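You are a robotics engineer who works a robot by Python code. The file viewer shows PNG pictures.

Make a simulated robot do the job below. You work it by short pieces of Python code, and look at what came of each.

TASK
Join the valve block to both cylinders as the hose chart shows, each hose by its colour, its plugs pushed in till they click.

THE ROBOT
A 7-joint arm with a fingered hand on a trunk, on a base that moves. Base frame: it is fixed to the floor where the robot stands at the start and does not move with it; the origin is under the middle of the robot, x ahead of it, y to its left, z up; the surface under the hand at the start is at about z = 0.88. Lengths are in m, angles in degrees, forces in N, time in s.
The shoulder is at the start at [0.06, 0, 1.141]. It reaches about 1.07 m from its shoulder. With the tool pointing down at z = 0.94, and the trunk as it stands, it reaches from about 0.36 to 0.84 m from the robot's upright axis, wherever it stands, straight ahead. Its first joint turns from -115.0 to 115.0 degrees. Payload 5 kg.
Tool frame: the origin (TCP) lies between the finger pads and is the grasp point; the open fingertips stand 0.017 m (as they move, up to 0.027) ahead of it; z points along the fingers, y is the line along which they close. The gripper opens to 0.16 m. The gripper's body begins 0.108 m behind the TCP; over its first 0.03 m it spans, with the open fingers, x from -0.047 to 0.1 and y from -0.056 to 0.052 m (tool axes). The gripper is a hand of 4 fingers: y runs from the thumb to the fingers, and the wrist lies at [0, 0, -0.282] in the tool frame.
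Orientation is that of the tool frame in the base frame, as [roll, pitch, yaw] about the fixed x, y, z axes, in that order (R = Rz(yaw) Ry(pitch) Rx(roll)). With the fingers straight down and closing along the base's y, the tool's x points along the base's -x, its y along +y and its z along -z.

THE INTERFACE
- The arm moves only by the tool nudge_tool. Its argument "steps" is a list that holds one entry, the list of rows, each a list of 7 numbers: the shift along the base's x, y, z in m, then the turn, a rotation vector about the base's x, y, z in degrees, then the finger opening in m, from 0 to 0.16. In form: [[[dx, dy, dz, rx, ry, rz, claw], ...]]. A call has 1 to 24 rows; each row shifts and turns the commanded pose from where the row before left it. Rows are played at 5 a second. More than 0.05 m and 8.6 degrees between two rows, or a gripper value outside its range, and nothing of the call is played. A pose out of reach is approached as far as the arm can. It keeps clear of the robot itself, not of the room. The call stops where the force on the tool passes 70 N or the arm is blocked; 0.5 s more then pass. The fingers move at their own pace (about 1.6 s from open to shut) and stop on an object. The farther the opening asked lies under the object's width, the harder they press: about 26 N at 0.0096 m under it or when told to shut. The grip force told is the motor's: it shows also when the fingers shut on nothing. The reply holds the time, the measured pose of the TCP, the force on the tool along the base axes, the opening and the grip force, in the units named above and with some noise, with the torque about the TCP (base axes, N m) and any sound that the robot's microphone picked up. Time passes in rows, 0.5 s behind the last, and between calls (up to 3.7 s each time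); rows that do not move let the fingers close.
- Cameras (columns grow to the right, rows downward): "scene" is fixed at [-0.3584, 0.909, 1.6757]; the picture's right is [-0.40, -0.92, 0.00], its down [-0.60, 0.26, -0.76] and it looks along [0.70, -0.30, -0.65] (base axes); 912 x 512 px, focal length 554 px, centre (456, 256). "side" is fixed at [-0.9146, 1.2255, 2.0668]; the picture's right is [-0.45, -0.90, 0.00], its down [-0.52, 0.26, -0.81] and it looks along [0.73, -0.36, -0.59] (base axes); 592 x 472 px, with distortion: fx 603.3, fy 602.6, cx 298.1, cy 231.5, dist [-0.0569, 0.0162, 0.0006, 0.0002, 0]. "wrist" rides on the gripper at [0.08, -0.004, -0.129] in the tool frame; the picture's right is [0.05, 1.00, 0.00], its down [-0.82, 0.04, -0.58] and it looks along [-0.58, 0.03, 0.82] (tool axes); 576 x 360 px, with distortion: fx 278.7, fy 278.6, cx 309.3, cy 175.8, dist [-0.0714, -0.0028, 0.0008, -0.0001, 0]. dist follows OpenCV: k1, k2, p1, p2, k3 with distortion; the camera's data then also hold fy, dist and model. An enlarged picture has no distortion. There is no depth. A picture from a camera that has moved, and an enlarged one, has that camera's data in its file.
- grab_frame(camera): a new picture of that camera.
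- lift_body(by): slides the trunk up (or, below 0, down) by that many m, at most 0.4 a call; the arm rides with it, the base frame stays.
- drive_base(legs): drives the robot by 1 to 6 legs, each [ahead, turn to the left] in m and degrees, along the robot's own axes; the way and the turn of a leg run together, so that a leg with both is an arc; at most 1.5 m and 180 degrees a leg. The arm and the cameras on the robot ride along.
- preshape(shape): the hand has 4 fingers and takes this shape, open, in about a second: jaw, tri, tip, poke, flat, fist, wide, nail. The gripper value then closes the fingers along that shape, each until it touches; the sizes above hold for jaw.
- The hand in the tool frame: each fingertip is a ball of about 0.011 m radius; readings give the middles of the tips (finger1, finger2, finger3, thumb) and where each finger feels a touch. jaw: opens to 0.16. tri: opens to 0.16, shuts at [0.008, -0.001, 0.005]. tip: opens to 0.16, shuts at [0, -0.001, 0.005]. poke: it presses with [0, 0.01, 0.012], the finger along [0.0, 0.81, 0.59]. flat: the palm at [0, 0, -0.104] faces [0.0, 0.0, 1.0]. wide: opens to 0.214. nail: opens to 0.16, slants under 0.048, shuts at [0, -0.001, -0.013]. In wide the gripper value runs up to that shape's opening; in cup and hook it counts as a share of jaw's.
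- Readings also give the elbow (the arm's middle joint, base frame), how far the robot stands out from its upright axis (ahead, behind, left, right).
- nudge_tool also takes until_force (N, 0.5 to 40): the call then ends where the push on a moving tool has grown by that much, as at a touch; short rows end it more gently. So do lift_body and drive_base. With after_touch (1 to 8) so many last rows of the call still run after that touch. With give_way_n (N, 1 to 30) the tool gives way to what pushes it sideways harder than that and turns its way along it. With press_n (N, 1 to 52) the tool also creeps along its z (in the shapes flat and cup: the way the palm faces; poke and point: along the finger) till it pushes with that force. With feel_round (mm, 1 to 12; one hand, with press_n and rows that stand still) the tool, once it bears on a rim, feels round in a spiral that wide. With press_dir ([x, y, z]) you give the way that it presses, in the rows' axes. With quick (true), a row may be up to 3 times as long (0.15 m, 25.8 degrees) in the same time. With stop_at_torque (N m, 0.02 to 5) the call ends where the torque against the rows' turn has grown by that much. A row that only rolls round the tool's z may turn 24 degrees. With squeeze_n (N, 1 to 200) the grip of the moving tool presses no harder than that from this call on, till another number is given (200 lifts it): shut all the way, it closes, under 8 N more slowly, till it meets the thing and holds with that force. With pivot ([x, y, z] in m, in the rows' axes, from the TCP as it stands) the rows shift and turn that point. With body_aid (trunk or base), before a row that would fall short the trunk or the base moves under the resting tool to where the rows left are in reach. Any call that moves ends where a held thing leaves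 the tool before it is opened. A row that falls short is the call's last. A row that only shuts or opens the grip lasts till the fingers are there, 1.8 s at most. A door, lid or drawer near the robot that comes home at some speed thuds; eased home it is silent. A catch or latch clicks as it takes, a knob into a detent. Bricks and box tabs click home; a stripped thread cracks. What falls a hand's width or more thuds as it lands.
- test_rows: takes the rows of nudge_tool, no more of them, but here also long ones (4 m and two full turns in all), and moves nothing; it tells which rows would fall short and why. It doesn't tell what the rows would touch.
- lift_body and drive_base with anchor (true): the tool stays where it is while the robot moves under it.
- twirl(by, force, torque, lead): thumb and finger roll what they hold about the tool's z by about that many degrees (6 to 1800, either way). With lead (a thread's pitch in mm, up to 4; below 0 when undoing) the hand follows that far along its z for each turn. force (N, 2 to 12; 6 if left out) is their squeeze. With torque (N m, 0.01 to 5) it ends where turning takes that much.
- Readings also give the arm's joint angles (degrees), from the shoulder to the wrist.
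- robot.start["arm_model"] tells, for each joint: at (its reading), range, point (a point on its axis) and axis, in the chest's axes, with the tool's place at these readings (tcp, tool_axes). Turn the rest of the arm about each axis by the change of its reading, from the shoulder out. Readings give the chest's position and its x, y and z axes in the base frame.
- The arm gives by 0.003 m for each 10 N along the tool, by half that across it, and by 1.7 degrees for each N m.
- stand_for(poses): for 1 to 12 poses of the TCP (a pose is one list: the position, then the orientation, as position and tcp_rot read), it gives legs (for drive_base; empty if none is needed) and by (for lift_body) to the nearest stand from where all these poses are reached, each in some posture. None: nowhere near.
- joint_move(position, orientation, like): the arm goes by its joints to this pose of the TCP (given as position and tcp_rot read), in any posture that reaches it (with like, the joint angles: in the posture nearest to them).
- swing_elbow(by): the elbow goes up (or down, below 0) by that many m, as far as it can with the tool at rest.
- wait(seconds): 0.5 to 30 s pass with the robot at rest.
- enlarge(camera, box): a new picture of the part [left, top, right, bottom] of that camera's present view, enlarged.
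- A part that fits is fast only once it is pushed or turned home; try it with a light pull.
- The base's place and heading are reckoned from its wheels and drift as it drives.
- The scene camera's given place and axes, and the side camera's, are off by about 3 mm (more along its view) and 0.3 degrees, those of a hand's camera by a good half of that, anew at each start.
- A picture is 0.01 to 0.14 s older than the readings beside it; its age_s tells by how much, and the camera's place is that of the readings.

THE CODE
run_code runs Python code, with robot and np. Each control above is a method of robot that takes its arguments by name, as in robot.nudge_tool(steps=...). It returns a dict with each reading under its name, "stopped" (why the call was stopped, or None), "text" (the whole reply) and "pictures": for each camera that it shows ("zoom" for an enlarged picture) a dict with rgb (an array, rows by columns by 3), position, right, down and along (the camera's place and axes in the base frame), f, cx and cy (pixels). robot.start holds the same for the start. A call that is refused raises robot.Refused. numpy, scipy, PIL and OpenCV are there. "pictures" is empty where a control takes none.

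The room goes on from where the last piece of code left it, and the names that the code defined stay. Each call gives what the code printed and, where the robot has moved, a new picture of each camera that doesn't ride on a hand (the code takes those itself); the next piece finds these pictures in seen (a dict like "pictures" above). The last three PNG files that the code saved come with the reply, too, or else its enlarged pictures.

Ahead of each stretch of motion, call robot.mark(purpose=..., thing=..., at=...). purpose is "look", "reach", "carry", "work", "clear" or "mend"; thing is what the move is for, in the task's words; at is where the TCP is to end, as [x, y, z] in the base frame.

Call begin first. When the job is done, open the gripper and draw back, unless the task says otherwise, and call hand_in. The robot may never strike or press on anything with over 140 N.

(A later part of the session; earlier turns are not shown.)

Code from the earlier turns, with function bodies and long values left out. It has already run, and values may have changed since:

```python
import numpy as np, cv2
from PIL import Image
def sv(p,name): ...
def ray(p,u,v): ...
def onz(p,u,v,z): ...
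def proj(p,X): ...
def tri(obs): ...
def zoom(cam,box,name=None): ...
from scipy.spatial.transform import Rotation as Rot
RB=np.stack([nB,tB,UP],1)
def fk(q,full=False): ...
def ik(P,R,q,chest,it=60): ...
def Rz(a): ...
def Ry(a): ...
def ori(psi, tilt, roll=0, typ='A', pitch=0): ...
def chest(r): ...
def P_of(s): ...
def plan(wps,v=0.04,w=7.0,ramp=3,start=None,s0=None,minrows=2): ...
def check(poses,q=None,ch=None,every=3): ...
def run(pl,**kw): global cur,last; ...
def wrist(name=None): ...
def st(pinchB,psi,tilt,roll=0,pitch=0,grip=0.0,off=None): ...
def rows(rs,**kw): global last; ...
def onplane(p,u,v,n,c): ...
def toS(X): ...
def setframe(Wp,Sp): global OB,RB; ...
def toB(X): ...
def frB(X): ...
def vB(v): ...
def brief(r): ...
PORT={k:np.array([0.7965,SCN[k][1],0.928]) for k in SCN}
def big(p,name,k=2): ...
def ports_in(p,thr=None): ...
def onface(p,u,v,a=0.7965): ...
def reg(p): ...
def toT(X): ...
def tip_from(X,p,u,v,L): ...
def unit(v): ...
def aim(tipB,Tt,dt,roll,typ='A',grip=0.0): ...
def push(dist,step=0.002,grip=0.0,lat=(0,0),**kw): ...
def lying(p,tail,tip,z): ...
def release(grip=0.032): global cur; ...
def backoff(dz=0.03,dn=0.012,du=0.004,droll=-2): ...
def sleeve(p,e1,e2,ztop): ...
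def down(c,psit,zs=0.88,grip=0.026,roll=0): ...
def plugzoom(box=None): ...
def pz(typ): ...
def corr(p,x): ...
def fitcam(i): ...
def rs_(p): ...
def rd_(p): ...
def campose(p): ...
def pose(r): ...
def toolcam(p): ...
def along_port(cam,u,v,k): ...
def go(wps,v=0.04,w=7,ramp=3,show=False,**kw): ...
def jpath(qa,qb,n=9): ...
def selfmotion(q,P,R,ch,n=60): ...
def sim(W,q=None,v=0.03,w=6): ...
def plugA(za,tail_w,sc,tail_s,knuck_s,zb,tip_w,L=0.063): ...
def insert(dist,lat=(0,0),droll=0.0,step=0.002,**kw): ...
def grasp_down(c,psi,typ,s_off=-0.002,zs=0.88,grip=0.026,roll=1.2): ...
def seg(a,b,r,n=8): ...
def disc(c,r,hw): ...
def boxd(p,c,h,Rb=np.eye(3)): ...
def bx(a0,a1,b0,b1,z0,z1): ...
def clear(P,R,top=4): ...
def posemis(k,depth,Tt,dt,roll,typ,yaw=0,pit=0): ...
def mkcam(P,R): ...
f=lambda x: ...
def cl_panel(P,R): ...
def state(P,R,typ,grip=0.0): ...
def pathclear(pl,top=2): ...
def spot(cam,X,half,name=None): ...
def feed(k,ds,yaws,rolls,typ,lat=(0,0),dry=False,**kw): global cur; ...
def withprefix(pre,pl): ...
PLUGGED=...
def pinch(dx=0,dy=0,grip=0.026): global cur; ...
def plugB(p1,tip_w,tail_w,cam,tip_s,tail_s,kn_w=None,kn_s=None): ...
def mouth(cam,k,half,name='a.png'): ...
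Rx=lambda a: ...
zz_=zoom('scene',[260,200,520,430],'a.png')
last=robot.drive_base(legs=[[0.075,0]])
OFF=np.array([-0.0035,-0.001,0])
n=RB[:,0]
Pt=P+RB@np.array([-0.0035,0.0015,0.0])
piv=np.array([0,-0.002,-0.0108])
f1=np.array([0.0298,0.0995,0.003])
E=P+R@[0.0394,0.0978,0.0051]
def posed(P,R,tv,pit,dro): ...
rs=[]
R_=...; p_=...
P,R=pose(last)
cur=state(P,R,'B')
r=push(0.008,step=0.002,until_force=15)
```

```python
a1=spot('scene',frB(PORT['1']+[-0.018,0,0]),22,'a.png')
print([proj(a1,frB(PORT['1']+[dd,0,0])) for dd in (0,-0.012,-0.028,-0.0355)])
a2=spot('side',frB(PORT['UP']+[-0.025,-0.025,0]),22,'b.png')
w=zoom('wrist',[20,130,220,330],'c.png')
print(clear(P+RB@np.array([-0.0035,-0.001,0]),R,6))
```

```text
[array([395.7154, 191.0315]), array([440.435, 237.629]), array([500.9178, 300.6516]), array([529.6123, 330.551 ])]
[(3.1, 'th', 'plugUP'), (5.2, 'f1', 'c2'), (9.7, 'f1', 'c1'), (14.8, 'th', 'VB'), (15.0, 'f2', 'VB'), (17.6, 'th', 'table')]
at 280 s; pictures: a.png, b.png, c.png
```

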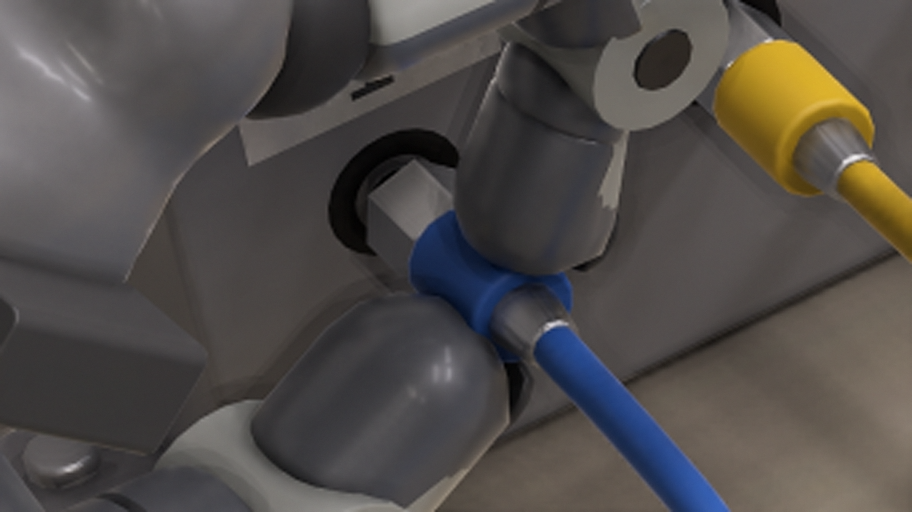

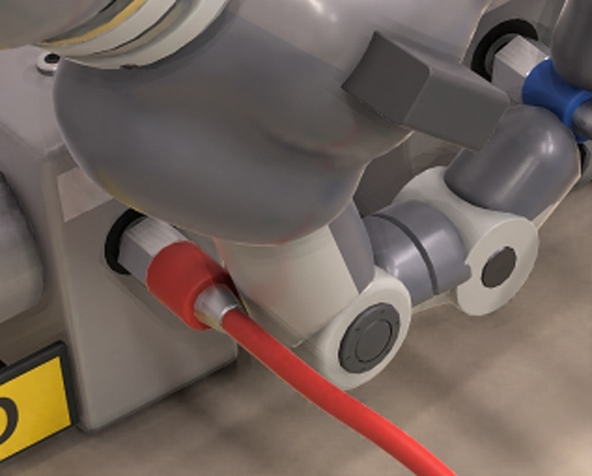

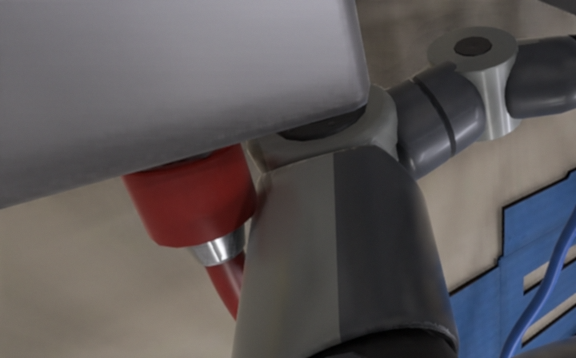

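```python
P,R=pose(last)
Pt=P+RB@np.array([-0.0035,-0.0023,0.0])
A_,B_=np.array([0,-0.061,-0.0575]),np.array([0,-0.036,-0.104])
def thumbgap(P,R):
    X=toB(P)+np.array([A_+(B_-A_)*t_ for t_ in np.linspace(0,1,15)])@(RB.T@R).T;dd=X-PORT['UP'];rad=np.hypot(dd[:,1],dd[:,2])
    out=[]
    for ax_,r_ in [(-0.028,0.0075),(-0.0355,0.004),(-0.06,0.003)]:
        out.append(np.hypot(np.maximum(ax_-dd[:,0],0),np.maximum(rad-r_,0)).min())
    return np.array(out)
g0=thumbgap(Pt,R);print('now (axis distance)',g0)
for pit in (0,5,9,12):
    for dro in (0,-2,-4):
        P2,R2=posed(Pt+RB@[0,0.0013,0],R,0.0035,pit,dro);P3,R3=posed(P,R,0.0035,pit,dro)
        print(pit,dro,'thumb gap',np.round((thumbgap(P2,R2)-g0[0])*1000,1),'f1',np.round(vB(P3+R3@f1-E)*1000,1),[x_ for x_ in clear(P2,R2,6) if x_[2]!='plugUP'][:3])
```

```text
now (axis distance) [0.018  0.0188 0.0197]
0 0 thumb gap [-2.8 -0.6  0.4] f1 [ 2.6  8.8 10.1] [(2.7, 'f1', 'c2'), (7.9, 'f1', 'c1'), (10.6, 'f2', 'VB')]
0 -2 thumb gap [-2.1  0.3  1.3] f1 [2.6 6.6 7.3] [(-0.5, 'f1', 'c2'), (8.5, 'f1', 'c1'), (10.6, 'f2', 'VB')]
0 -4 thumb gap [-1.5  1.1  2.1] f1 [2.6 4.5 4.5] [(-3.6, 'f1', 'c2'), (8.3, 'f1', 'c1'), (10.6, 'f2', 'VB')]
5 0 thumb gap [0.3 0.4 1.1] f1 [ 3.2 10.7 12.1] [(5.3, 'f1', 'c2'), (7.3, 'f1', 'c1'), (10.9, 'f2', 'VB')]
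5 -2 thumb gap [0.6 1.2 1.9] f1 [3.2 8.5 9.4] [(2.0, 'f1', 'c2'), (7.6, 'f1', 'c1'), (10.9, 'f2', 'VB')]
5 -4 thumb gap [0.9 1.8 2.7] f1 [3.2 6.3 6.6] [(-1.2, 'f1', 'c2'), (8.3, 'f1', 'c1'), (10.9, 'f2', 'VB')]
9 0 thumb gap [3.3 2.3 1.7] f1 [ 3.6 12.3 13.7] [(7.2, 'f1', 'c1'), (7.6, 'f1', 'c2'), (11.2, 'f2', 'VB')]
9 -2 thumb gap [3.3 2.7 2.6] f1 [ 3.6 10.  11. ] [(4.2, 'f1', 'c2'), (7.1, 'f1', 'c1'), (11.2, 'f2', 'VB')]
9 -4 thumb gap [3.3 3.1 3.3] f1 [3.6 7.8 8.3] [(0.9, 'f1', 'c2'), (7.6, 'f1', 'c1'), (11.2, 'f2', 'VB')]
12 0 thumb gap [5.7 4.2 2.3] f1 [ 3.7 13.5 14.9] [(7.3, 'f1', 'c1'), (8.6, 'f1', 'c2'), (11.5, 'f2', 'VB')]
12 -2 thumb gap [5.5 4.4 3.1] f1 [ 3.7 11.2 12.3] [(5.8, 'f1', 'c2'), (7.0, 'f1', 'c1'), (11.4, 'f2', 'VB')]
12 -4 thumb gap [5.3 4.6 3.8] f1 [3.7 8.9 9.6] [(2.6, 'f1', 'c2'), (7.2, 'f1', 'c1'), (11.4, 'f2', 'VB')]
at 280 s; pictures: none, as the robot has not moved
```

```python
rs=[];p_,R_=P,R
for f_,tv in [(0.25,0),(0.5,0),(0.75,0.0005),(1,0.0015),(1,0.003),(1,0.0045),(1,0.006),(1,0.0075),(1,0.0085)]:
    P2,R2=posed(P,R,tv,9*f_,-1*f_);rs.append(list(P2-p_)+list(np.degrees(Rot.from_matrix(R2@R_.T).as_rotvec()))+[0]);p_,R_=P2,R2
robot.mark(purpose='work',thing='blue hose plug into valve port 1',at=(p_-n*0.004).tolist())
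r=rows(rs,until_force=20);P,R=pose(last);cur=state(P,R,'B');print(cur,'pinch',toB(P+R@piv)+OFF)
print(r['stopped'],[l for l in r['text'].split('\n') if 'heard' in l])
a1=spot('scene',frB(PORT['1']+[-0.018,0,0]),22,'a.png')
```

```text
t 282.4 B [0.782  0.6541 0.9231] F(B) [-13.    0.6   2.9] M [ 0.01 -0.03  0.02] gap 0.0067 gf 19.2 q [4.7, 44.1, -3.3, 95.6, -74.7, 65.7, 127.5]
    fingertips: [[0.03, 0.0989, 0.0029], [0.0001, 0.0119, -0.0117], [-0.03, 0.0944, 0.0049], [0.0001, -0.0184, -0.015]]
    touch: [-, [0.0013, 0.0044, -0.009], -, [-0.0009, -0.0092, -0.0109]]
    heard: snap
[   0.782     0.6541    0.9231 -167.526     0.       45.0776  -11.8473
    0.    ] pinch [0.7753 0.6617 0.9292]
None ['heard: snap']
at 282 s; pictures: scene, side, a.png
```

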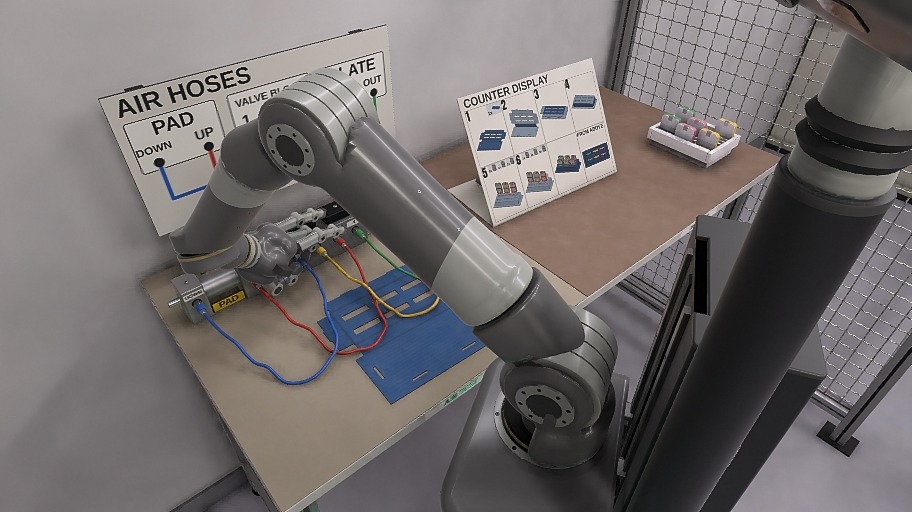

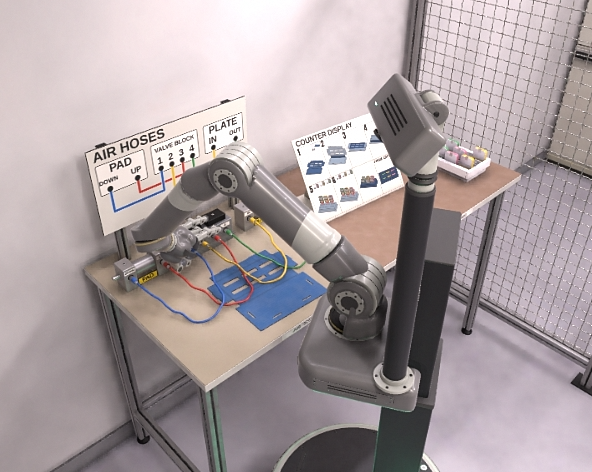

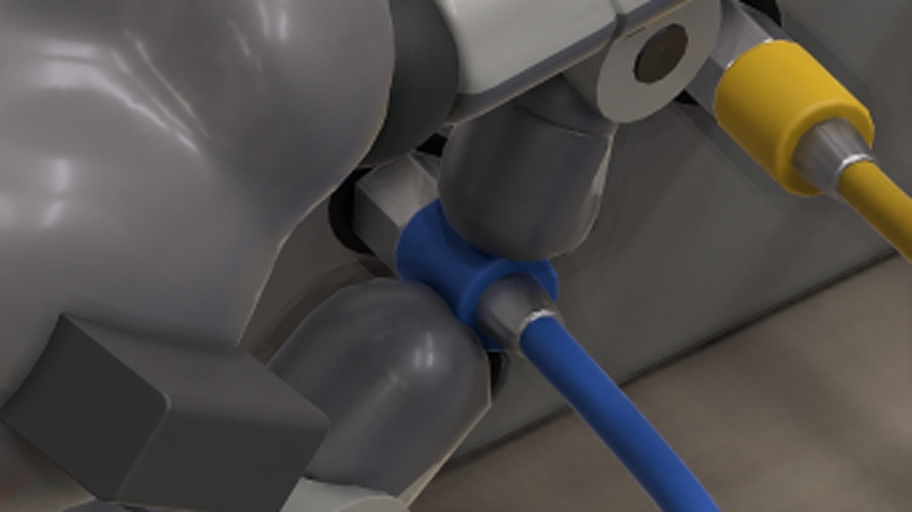

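```python
Tt=R.T@(frB([0.7753+0.0537+0.0035,0.6627,0.9292])-P)
robot.mark(purpose='work',thing='blue hose plug in valve port 1',at=frB(toB(P)-[0.004,0,0]).tolist())
r=push(-0.0095,step=0.0025)
P,R=pose(last);cur=state(P,R,'B')
a1=spot('scene',frB(PORT['1']+[-0.018,0,0]),22,'a.png')
Pt=P+RB@np.array([-0.0035,0,0.0])
PLUGGED.append('1')
for name,d in [('-z',-R[:,2]),('up',np.array([0,0,1.])),('-a up',RB@unit(np.array([-0.6,0.15,1.]))),('-a',RB@unit(np.array([-1,0.0,0.45])))]:
    print(name,vB(d),[(np.round((thumbgap(Pt+d*k,R)-g0[0])*1000,1).min(),[x_ for x_ in clear(Pt+d*k,R,6) if x_[2]=='plug1']) for k in (0,0.005,0.01,0.02,0.03,0.045)])
```

```text
t 283.4 B [0.7802 0.6547 0.923 ] F(B) [7.1 2.  1.2] M [ 0.03  0.05 -0.12] gap 0.0066 gf 20.1 q [4.5, 43.6, -3.4, 96.6, -74.9, 65.3, 128.2]
    fingertips: [[0.03, 0.0989, 0.0029], [0.0001, 0.0119, -0.0117], [-0.0299, 0.0945, 0.0045], [0.0001, -0.0184, -0.015]]
    touch: [-, [0.0005, 0.0052, -0.0084], -, [-0.0005, -0.009, -0.0112]]
    tip [0.8306 0.6634 0.9293]
-z [-0.2991  0.6596  0.6895] [(np.float64(1.8), [(-3.9, 'th', 'plug1'), (-1.2, 'f2', 'plug1')]), (np.float64(-0.4), [(-2.2, 'th', 'plug1'), (-0.1, 'f2', 'plug1')]), (np.float64(-2.8), [(0.5, 'th', 'plug1'), (2.2, 'f2', 'plug1')]), (np.float64(-7.3), [(7.9, 'th', 'plug1'), (8.9, 'f2', 'plug1')]), (np.float64(-7.3), [(16.6, 'th', 'plug1'), (17.2, 'f2', 'plug1')]), (np.float64(2.0), [(30.6, 'th', 'plug1'), (31.0, 'f2', 'plug1')])]
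up [0. 0. 1.] [(np.float64(1.8), [(-3.9, 'th', 'plug1'), (-1.2, 'f2', 'plug1')]), (np.float64(2.3), [(-5.8, 'th', 'plug1'), (2.9, 'f2', 'plug1')]), (np.float64(2.7), [(-5.9, 'th', 'plug1'), (7.3, 'f2', 'plug1')]), (np.float64(4.9), [(-1.3, 'th', 'plug1'), (16.6, 'f2', 'plug1')]), (np.float64(9.8), [(6.6, 'th', 'plug1')]), (np.float64(20.5), [(20.1, 'th', 'plug1')])]
-a up [-0.5103  0.1276  0.8505] [(np.float64(1.8), [(-3.9, 'th', 'plug1'), (-1.2, 'f2', 'plug1')]), (np.float64(2.3), [(-5.0, 'th', 'plug1'), (1.9, 'f2', 'plug1')]), (np.float64(2.8), [(-4.7, 'th', 'plug1'), (5.4, 'f2', 'plug1')]), (np.float64(3.8), [(0.7, 'th', 'plug1'), (13.6, 'f2', 'plug1')]), (np.float64(6.8), [(8.8, 'th', 'plug1'), (22.8, 'f2', 'plug1')]), (np.float64(15.0), [(20.7, 'th', 'plug1'), (37.1, 'f2', 'plug1')])]
-a [-0.9119 -0.      0.4104] [(np.float64(1.8), [(-3.9, 'th', 'plug1'), (-1.2, 'f2', 'plug1')]), (np.float64(2.5), [(-4.8, 'th', 'plug1'), (0.4, 'f2', 'plug1')]), (np.float64(2.9), [(-3.6, 'th', 'plug1'), (2.9, 'f2', 'plug1')]), (np.float64(3.9), [(-2.1, 'th', 'plug1'), (9.6, 'f2', 'plug1')]), (np.float64(5.6), [(-1.4, 'th', 'plug1'), (13.4, 'f2', 'plug1')]), (np.float64(12.9), [(1.7, 'th', 'plug1'), (19.1, 'f2', 'plug1')])]
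at 283 s; pictures: scene, side, a.png
```

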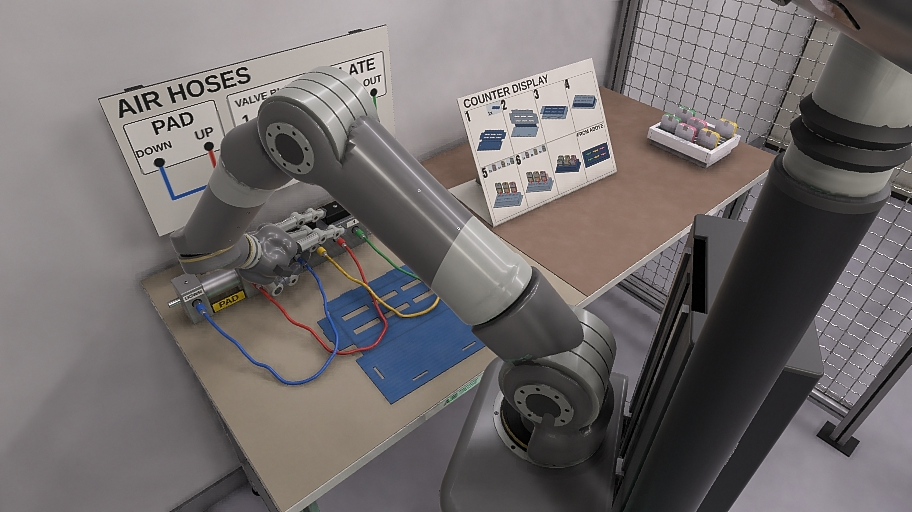

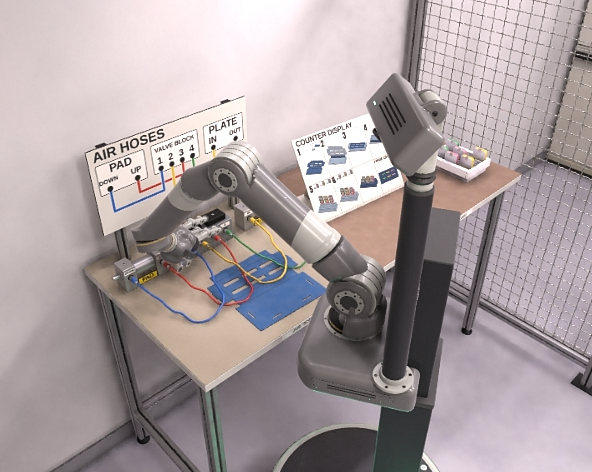

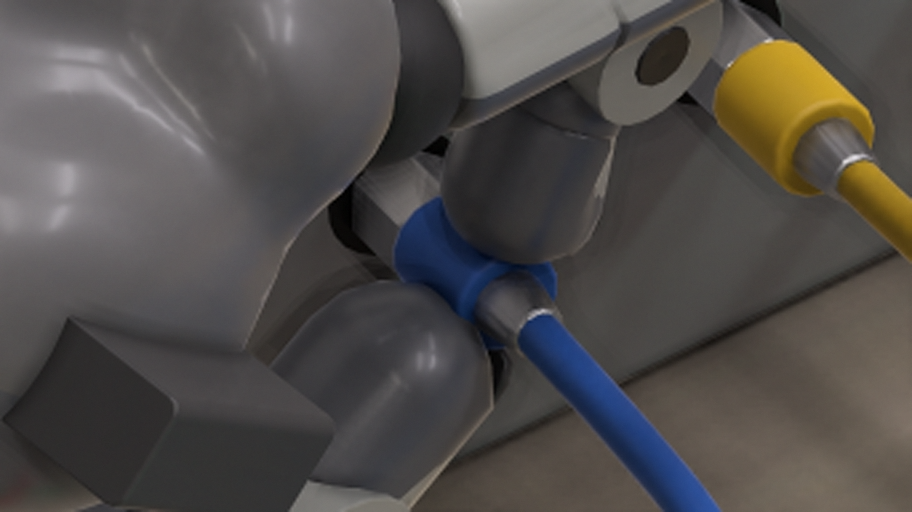

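```python
G=P+R@piv
def outp(d,dro,pit,grip):
    R2=Rot.from_rotvec(-n*np.radians(dro)).as_matrix()@R@Ry(pit);s_=state(G+RB@np.array(d)-R2@piv,R2,'B');s_[7]=grip;return s_
W=[outp([-0.012,0.004,0.016],-7,0,0.023),outp([-0.036,0.006,0.048],-14,-1,0.028),np.array([0.665,0.65,1.07,-168,0,18,-5,0.055]),np.array([0.60,0.62,1.14,-165,0,5,0,0.08])]
pl=plan(W,v=0.02,w=4,ramp=4)
for p,R_ in pl[2][:8]: print(np.round(toB(p),3),np.round((thumbgap(p+RB@[-0.0035,0,0],R_)-g0[0])*1000,1).min(),clear(p+RB@[-0.0035,0,0],R_,3))
Q,nn=sim(W);print(np.round(Q[::3]),np.round(Q[-1]))
robot.mark(purpose='clear',thing='blue hose plug in valve port 1',at=frB(W[-1][:3]).tolist())
release(0.022)
go(W,v=0.02,w=4,ramp=4)
```

```text
[0.779 0.655 0.924] 2.0 [(-4.0, 'th', 'plug1'), (-0.5, 'f2', 'plug1'), (2.3, 'th', 'plugUP')]
[0.776 0.657 0.928] 2.2 [(-3.7, 'th', 'plug1'), (0.7, 'th', 'plugUP'), (1.8, 'f2', 'plug1')]
[0.771 0.659 0.934] 3.5 [(0.2, 'th', 'plug1'), (4.9, 'th', 'plugUP'), (8.0, 'f2', 'plug1')]
[0.761 0.661 0.947] 14.5 [(12.3, 'th', 'plug1'), (17.5, 'th', 'plugUP'), (22.3, 'f2', 'plug1')]
[0.75  0.662 0.962] 32.1 [(26.2, 'th', 'plug1'), (34.6, 'th', 'plugUP'), (37.5, 'f2', 'plug1')]
[0.738 0.662 0.977] 52.2 [(40.7, 'th', 'plug1'), (52.3, 'f2', 'plug1'), (53.0, 'f1', 'c2')]
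[0.726 0.662 0.992] 73.1 [(56.0, 'th', 'plug1'), (67.6, 'f2', 'plug1'), (67.8, 'f1', 'c2')]
[0.715 0.66  1.007] 94.1 [(72.9, 'th', 'plug1'), (82.5, 'f1', 'c2'), (84.0, 'f2', 'plug1')]
[[  6.  42.  -3.  98. -74.  64. 128.]
 [ 14.  29.   4. 106. -63.  57. 123.]
 [ 22.  17.   9. 110. -49.  62. 100.]
 [ 30.   7.  10. 110. -35.  72.  75.]
 [ 34.   1.   8. 110. -28.  80.  58.]] [ 34.   1.   8. 110. -28.  80.  58.]
t 285.3 B [0.7795 0.6545 0.9232] F(B) [-0.   0.5  0.5] M [0.01 0.02 0.02] gap 0.0222 gf 0.1 q [4.5, 43.6, -3.5, 96.5, -74.8, 65.4, 127.9]
    mean force: [0.33, 0.7, 0.64]
    fingertips: [[0.03, 0.1204, -0.0115], [0.0001, 0.0221, -0.0118], [-0.0303, 0.124, -0.0127], [0.0001, -0.0243, -0.0133]]
    mean F(B) [0.53 0.57 0.64]
rows 19
t 289.8 B [0.5971 0.6219 1.1385] F(B) [-0.5  0.1 -0.8] M [-0.03  0.01 -0.01] gap 0.0784 gf 0.0 q [31.1, 1.1, 4.9, 110.3, -27.7, 79.7, 58.3]
    fingertips: [[0.0298, 0.1222, -0.0131], [0.0005, 0.0498, 0.0065], [-0.0305, 0.1234, -0.0125], [-0.0007, -0.0526, 0.0041]]
at 290 s; pictures: scene, side
```

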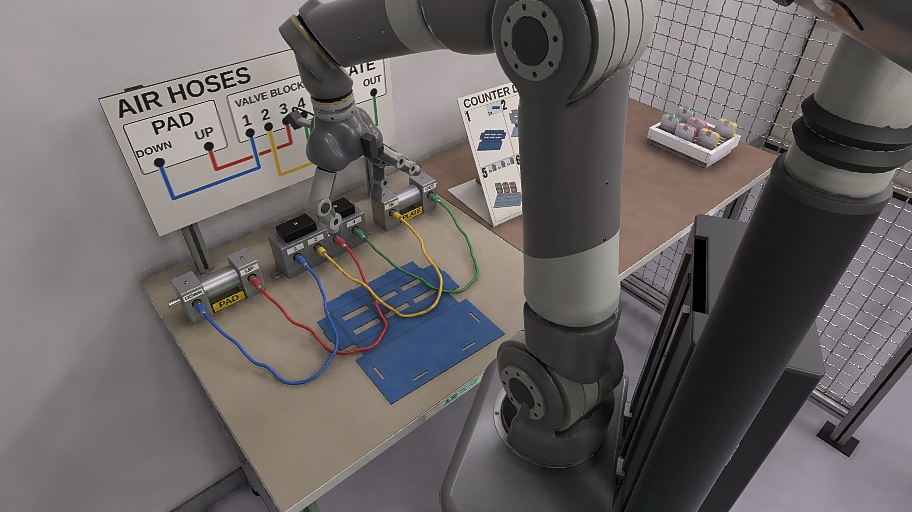

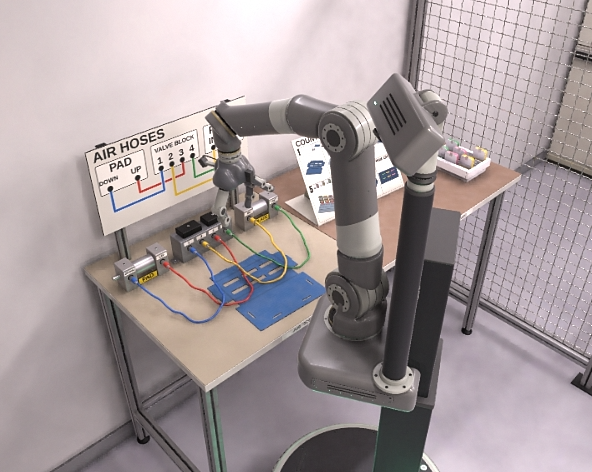

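```python
from PIL import ImageDraw
tiles=[]
for k in ['DOWN','UP','1','2','3','4','IN','OUT']:
    p=spot('scene',frB(PORT[k]+[-0.015,0,0.004]),26)
    im=p['rgb'].astype(float);im=(np.clip(im/np.percentile(im,99),0,1)**0.8*255).astype(np.uint8)
    I=Image.fromarray(im);D_=ImageDraw.Draw(I)
    for dd in (0,-0.0355):
        u,v=proj(p,frB(PORT[k]+[dd,0,0]));D_.line([u-8,v,u+8,v],fill=(255,0,255),width=2);D_.line([u,v-8,u,v+8],fill=(255,0,255),width=2)
    I=I.crop((236,36,676,476));ImageDraw.Draw(I).text((5,5),k,fill=(255,255,0));tiles.append(np.array(I))
Image.fromarray(np.vstack([np.hstack(tiles[:4]),np.hstack(tiles[4:])])).save('a.png')
s0=robot.start['pictures']['scene']['rgb'];s1=seen['scene']['rgb']
Image.fromarray(np.vstack([s0,s1])).save('b.png')
wrist('c.png')
```

```text
at 290 s; pictures: a.png, b.png, c.png
```

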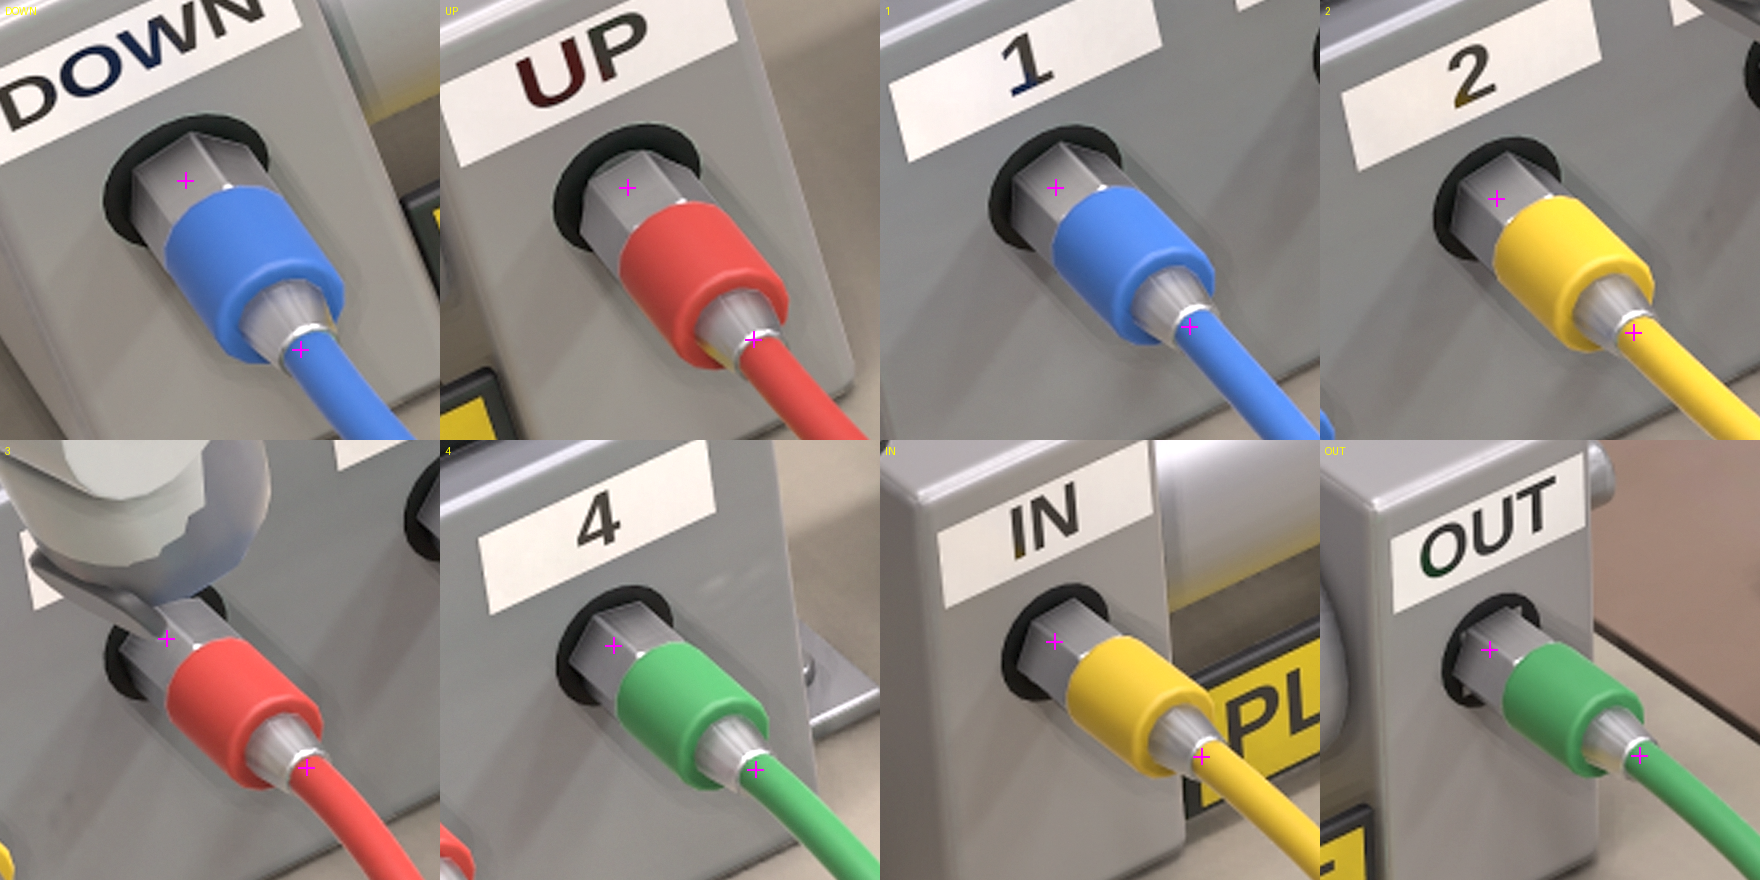

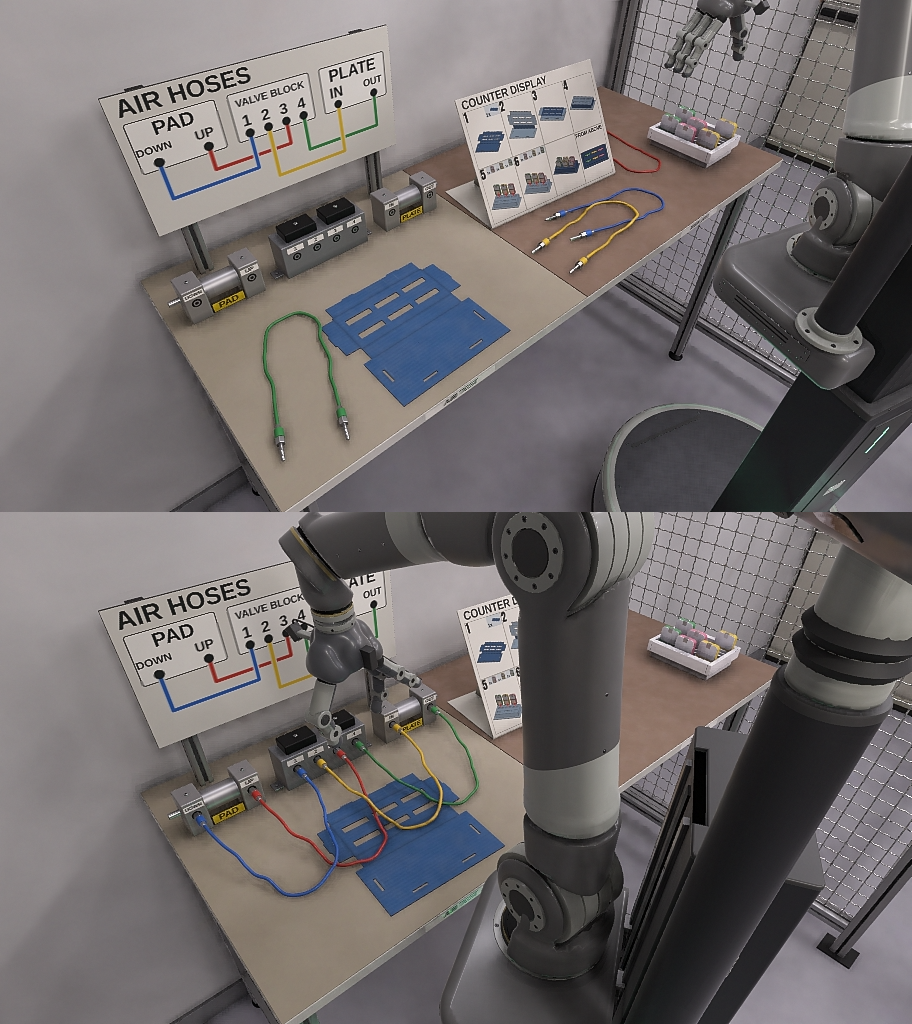

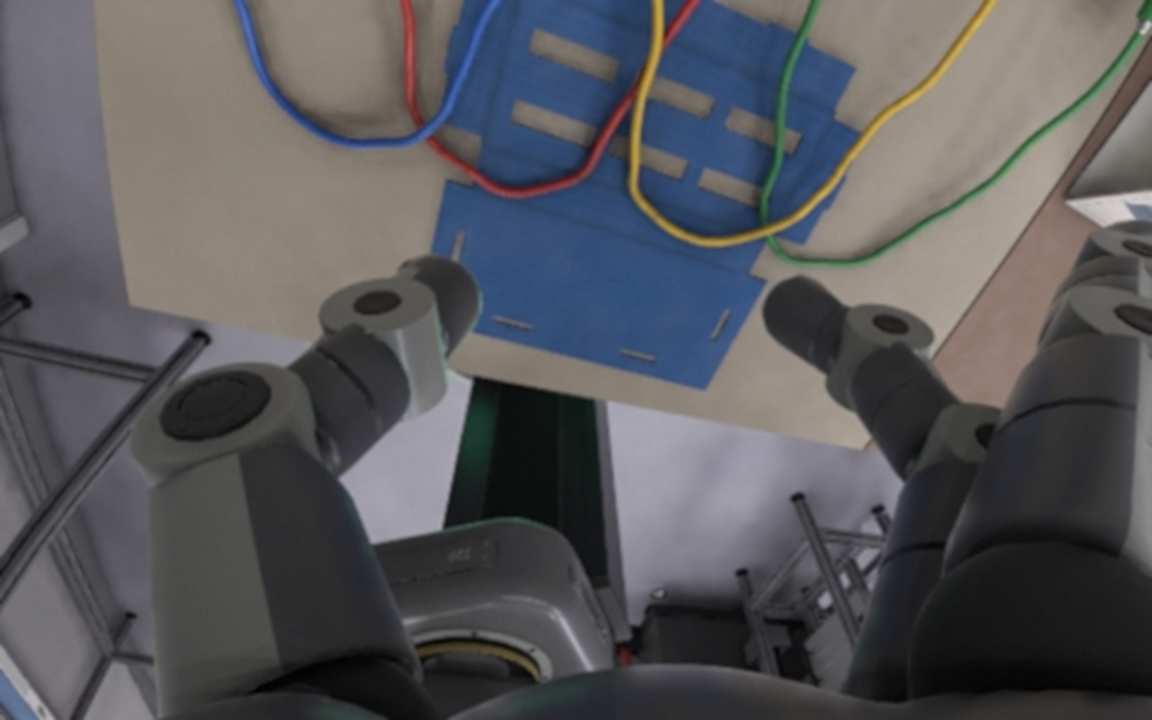

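```python
zn=zoom('scene',[260,200,520,430])
def cr(p,k,h=45,sc=6):
    u,v=proj(rs_(p),frB(PORT[k]+[-0.017,0,0]));u,v=int(u),int(v);return cv2.resize(p['rgb'][v-h:v+h,u-h:u+h],None,fx=sc,fy=sc,interpolation=cv2.INTER_CUBIC)
Image.fromarray(np.vstack([np.hstack([cr(zz_,'UP'),cr(zz_,'2')]),np.hstack([cr(zn,'UP'),cr(zn,'2')])])).save('a.png')
def cmp(k):
    a,b=[cr(p,k,25,6).astype(np.float32) for p in (zz_,zn)];f=lambda x:x[...,0]-x[...,2]
    return np.array(cv2.phaseCorrelate(f(a),f(b),cv2.createHanningWindow(f(a).shape[::-1],cv2.CV_32F))[0])/6
for k in ('UP','2'): print(k,cmp(k),'px per mm out',proj(rs_(zn),frB(PORT[k]-[0.021,0,0]))-proj(rs_(zn),frB(PORT[k]-[0.02,0,0])))
tiles=[]
for k in ['DOWN','UP','1','2']:
    p=spot('side',frB(PORT[k]+[-0.015,0,0.0]),12)
    im=p['rgb'].astype(float);im=(np.clip(im/np.percentile(im,99),0,1)**0.8*255).astype(np.uint8)
    I=Image.fromarray(im);D_=ImageDraw.Draw(I)
    for dd in (0,-0.0355):
        u,v=proj(p,frB(PORT[k]+[dd,0,0]));D_.line([u-5,v,u+5,v],fill=(255,0,255),width=1);D_.line([u,v-5,u,v+5],fill=(255,0,255),width=1)
    tiles.append(cv2.resize(np.array(I.crop((176,118,416,358))),None,fx=2,fy=2,interpolation=cv2.INTER_CUBIC))
Image.fromarray(np.vstack([np.hstack(tiles[:2]),np.hstack(tiles[2:])])).save('b.png')
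print(PORT)
```

```text
UP [-10.7096 -18.1274] px per mm out [0.4956 0.5983]
2 [-0.0037 -0.0084] px per mm out [0.5383 0.5268]
{'DOWN': array([0.7965, 0.8723, 0.9287]), 'UP': array([0.7965, 0.7624, 0.9287]), '1': array([0.7965, 0.6633, 0.9287]), '2': array([0.7965, 0.6165, 0.9287]), '3': array([0.7965, 0.5695, 0.9287]), '4': array([0.7965, 0.523 , 0.9287]), 'IN': array([0.7965, 0.424 , 0.9287]), 'OUT': array([0.7965, 0.3149, 0.9287])}
at 290 s; pictures: a.png, b.png
```

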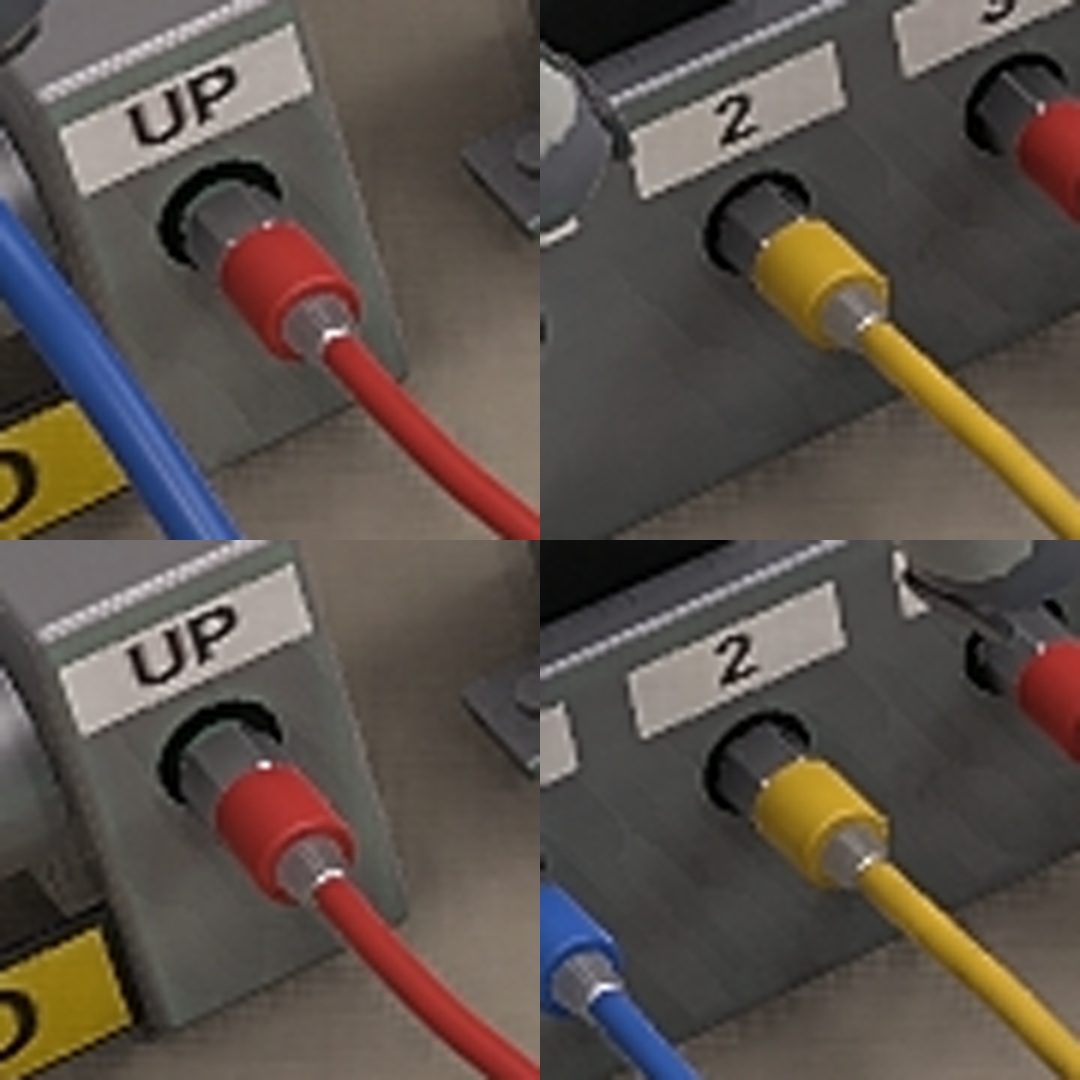

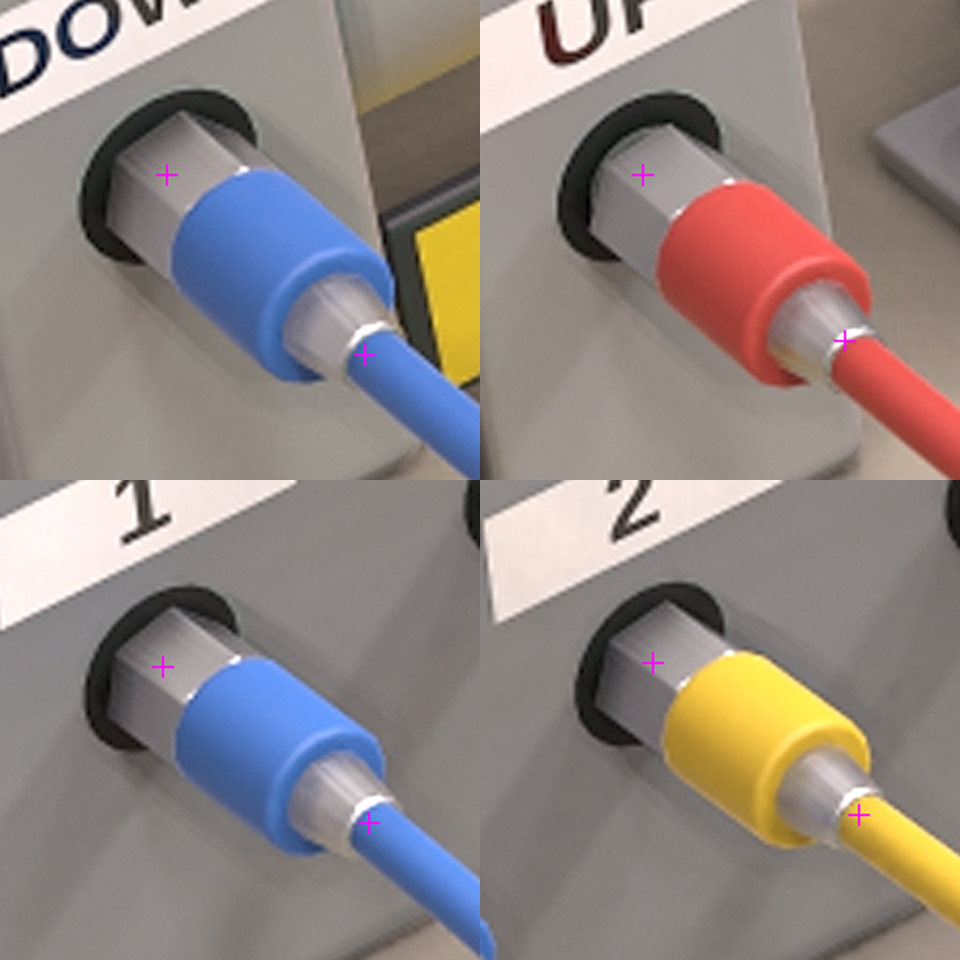

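```python
def circ(p,k,dd,r_,oy=0,oz=0):
    th=np.linspace(0,2*np.pi,80);return np.array([proj(p,frB(PORT[k]+[dd,oy+r_*np.cos(t_),oz+r_*np.sin(t_)])) for t_ in th])
tiles=[];ZP={}
for cam,half in (('scene',16),('side',10)):
    row=[]
    for k in ['DOWN','UP','1']:
        ims=[]
        for _ in range(3):
            p=spot(cam,frB(PORT[k]+[-0.015,0,0.0]),half);ims.append(p['rgb'].astype(float))
        im=np.mean(ims,0);ZP[cam,k]=(p,im)
        u,v=proj(p,frB(PORT[k]+[-0.016,0,0]));h=170 if cam=='scene' else 100;u,v=int(u),int(v);sc=600/(2*h)
        c_=im[v-h:v+h,u-h:u+h];c_=(np.clip(c_/np.percentile(c_,99),0,1)**0.7*255).astype(np.uint8);c_=cv2.resize(c_,(600,600),interpolation=cv2.INTER_CUBIC)
        for dd,r_ in ((0,0.009),(-0.012,0.0075),(-0.028,0.0075)):
            pts=(circ(p,k,dd,r_)-[u-h,v-h]+0.5)*sc-0.5
            for q_ in pts[::2]: cv2.circle(c_,(int(round(q_[0])),int(round(q_[1]))),1,(0,255,0),-1)
        row.append(c_)
    tiles.append(np.hstack(row))
Image.fromarray(np.vstack(tiles)).save('a.png')
```

```text
at 290 s; pictures: a.png
```

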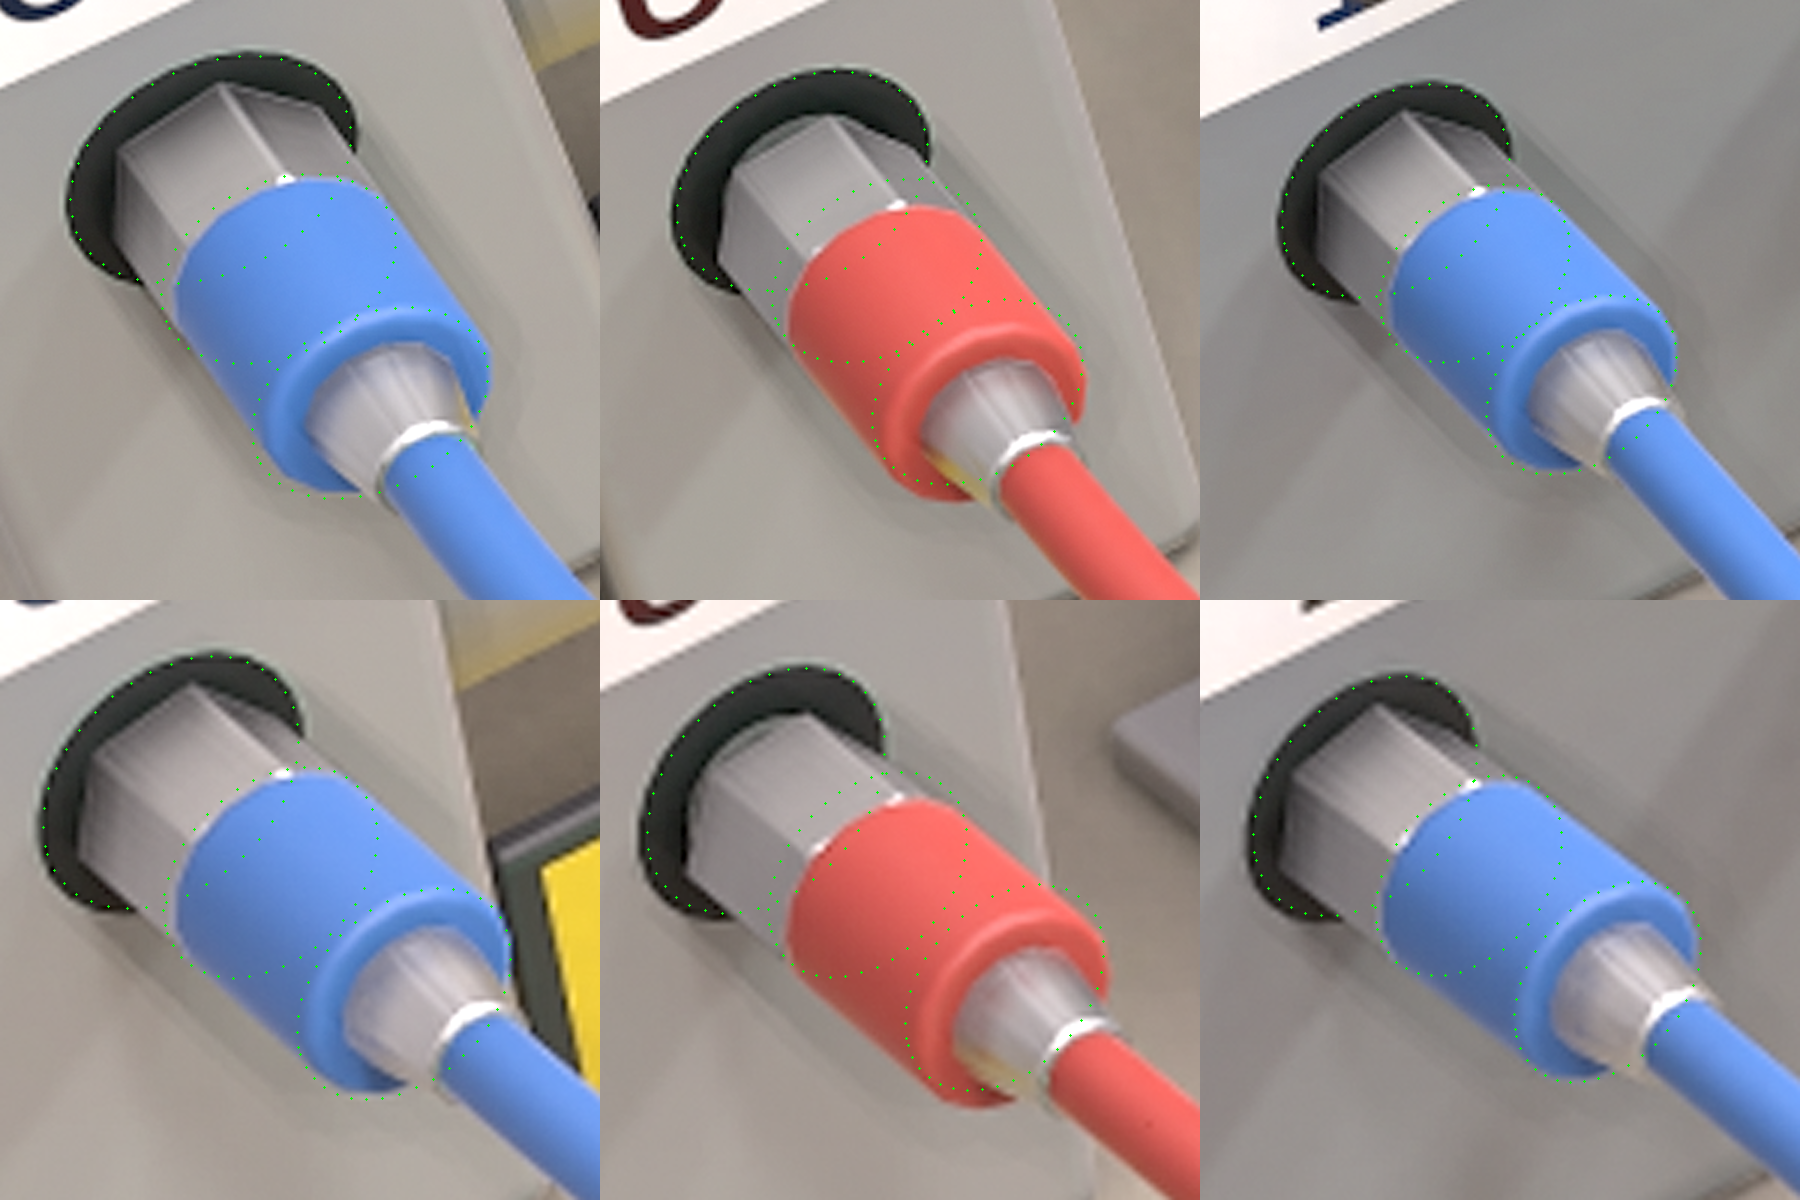

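```python
Rf=P_of(np.array([0,0,0,-167.5,0,45.0,-11.85,0]))[1]
pivo=np.array([0,-0.0015,-0.0105])
G=frB(np.array([0.7710,0.7632,0.9285])-np.array([-0.004,0,0]))
def outq(d,dro,pit,grip):
    R2=Rot.from_rotvec(-n*np.radians(dro)).as_matrix()@Rf@Ry(pit);s_=state(G+RB@np.array(d)-R2@pivo,R2,'B');s_[7]=grip;return s_
W=[np.array([0.675,0.73,1.06,-167,0,22,-7,0.04]),outq([-0.034,0.009,0.048],-11,-1,0.028),outq([-0.011,0.006,0.016],-5,0,0.028),outq([0,0,0],0,0,0.028)]
pl=plan(W,v=0.022,w=4,ramp=4)
PLUGGED.remove('UP')
for p,R_ in pl[2][-8:]: print(np.round(toB(p),3),clear(p+RB@[-0.004,0,0],R_,3),np.round(vB(p+R_@f1-E)*1000,1))
PLUGGED.append('UP')
Q,nn=sim(W);print(np.round(Q[::3]),np.round(Q[-1]))
# open thumb tip, nail and finger tip against the red plug's axis
for p,R_ in pl[2][-5:]: print([np.round((toB(p+R_@x_)-[0.004,0,0]-PORT['UP'])*1000,0) for x_ in ([0,-0.027,-0.014],[0,-0.0195,-0.001],[0,0.0248,-0.011])])
```

```text
[0.714 0.757 1.01 ] [(88.1, 'f1', 'c1'), (91.2, 'th', 'UP'), (94.4, 'th', 'plugDOWN')] [-57.1  95.6  76.4]
[0.726 0.762 0.993] [(72.0, 'f1', 'c1'), (72.7, 'th', 'plugDOWN'), (72.8, 'th', 'UP')] [-47.7 101.9  63. ]
[0.739 0.765 0.976] [(49.9, 'th', 'plugDOWN'), (55.5, 'f1', 'c1'), (56.2, 'th', 'UP')] [-37.4 106.4  49.5]
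[0.752 0.765 0.958] [(30.2, 'th', 'plugDOWN'), (38.6, 'f1', 'c1'), (41.8, 'th', 'UP')] [-25.5 108.8  36.4]
[0.765 0.762 0.941] [(15.6, 'th', 'plugDOWN'), (22.7, 'f1', 'c1'), (29.2, 'th', 'UP')] [-12.4 110.4  24. ]
[0.772 0.759 0.93 ] [(9.6, 'th', 'plugDOWN'), (15.1, 'f1', 'c1'), (19.7, 'f2', 'UP')] [ -4.6 110.9  17.1]
[0.776 0.757 0.925] [(10.6, 'th', 'plugDOWN'), (11.0, 'f1', 'c1'), (15.2, 'f2', 'UP')] [ -0.5 110.6  13.8]
[0.778 0.755 0.922] [(9.6, 'f1', 'c1'), (13.0, 'th', 'plugDOWN'), (13.5, 'f2', 'UP')] [  1.2 110.4  12.6]
[[ 30.   1.   6. 110. -28.  79.  61.]
 [ 23.   8.  11. 109. -38.  72.  82.]
 [ 14.  19.  11. 105. -52.  69. 105.]
 [  6.  33.   7.  98. -64.  70. 122.]
 [ -0.  47.   2.  88. -74.  76. 125.]] [ -1.  48.   1.  87. -75.  77. 124.]
[array([-53.,  32.,  25.]), array([-49.,  19.,  19.]), array([-52., -12.,  52.])]
[array([-40.,  30.,   6.]), array([-36.,  16.,   1.]), array([-39., -13.,  36.])]
[array([-33.,  26.,  -6.]), array([-29.,  12., -10.]), array([-31., -15.,  26.])]
[array([-29.,  23., -13.]), array([-25.,   9., -17.]), array([-27., -17.,  21.])]
[array([-27.,  22., -15.]), array([-23.,   8., -19.]), array([-25., -18.,  18.])]
at 290 s; pictures: none, as the robot has not moved
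```

```python
robot.mark(purpose='mend',thing='red hose plug standing proud in PAD UP',at=frB(W[-1][:3]).tolist())
go(W,v=0.022,w=4,ramp=4)
P,R=pose(last);print('pivot',toB(P+R@pivo)+[-0.004,0,0])
a1=spot('scene',frB(PORT['UP']+[-0.02,0,0]),34,'a.png');a2=spot('side',frB(PORT['UP']+[-0.02,0,0]),20,'b.png')
zc=zoom('wrist',[230,120,390,220],'c.png')
```

```text
rows 19
t 293.9 B [0.777  0.7551 0.9232] F(B) [0.3 0.1 0. ] M [-0.04  0.   -0.02] gap 0.0285 gf 0.1 q [-0.5, 48.5, 1.3, 86.4, -75.0, 77.4, 124.0]
    fingertips: [[0.0299, 0.1242, -0.0153], [0.0002, 0.0243, -0.012], [-0.0302, 0.1242, -0.014], [0.0004, -0.0261, -0.0145]]
pivot [0.7699 0.7631 0.9295]
at 294 s; pictures: scene, side, a.png, b.png, c.png
```

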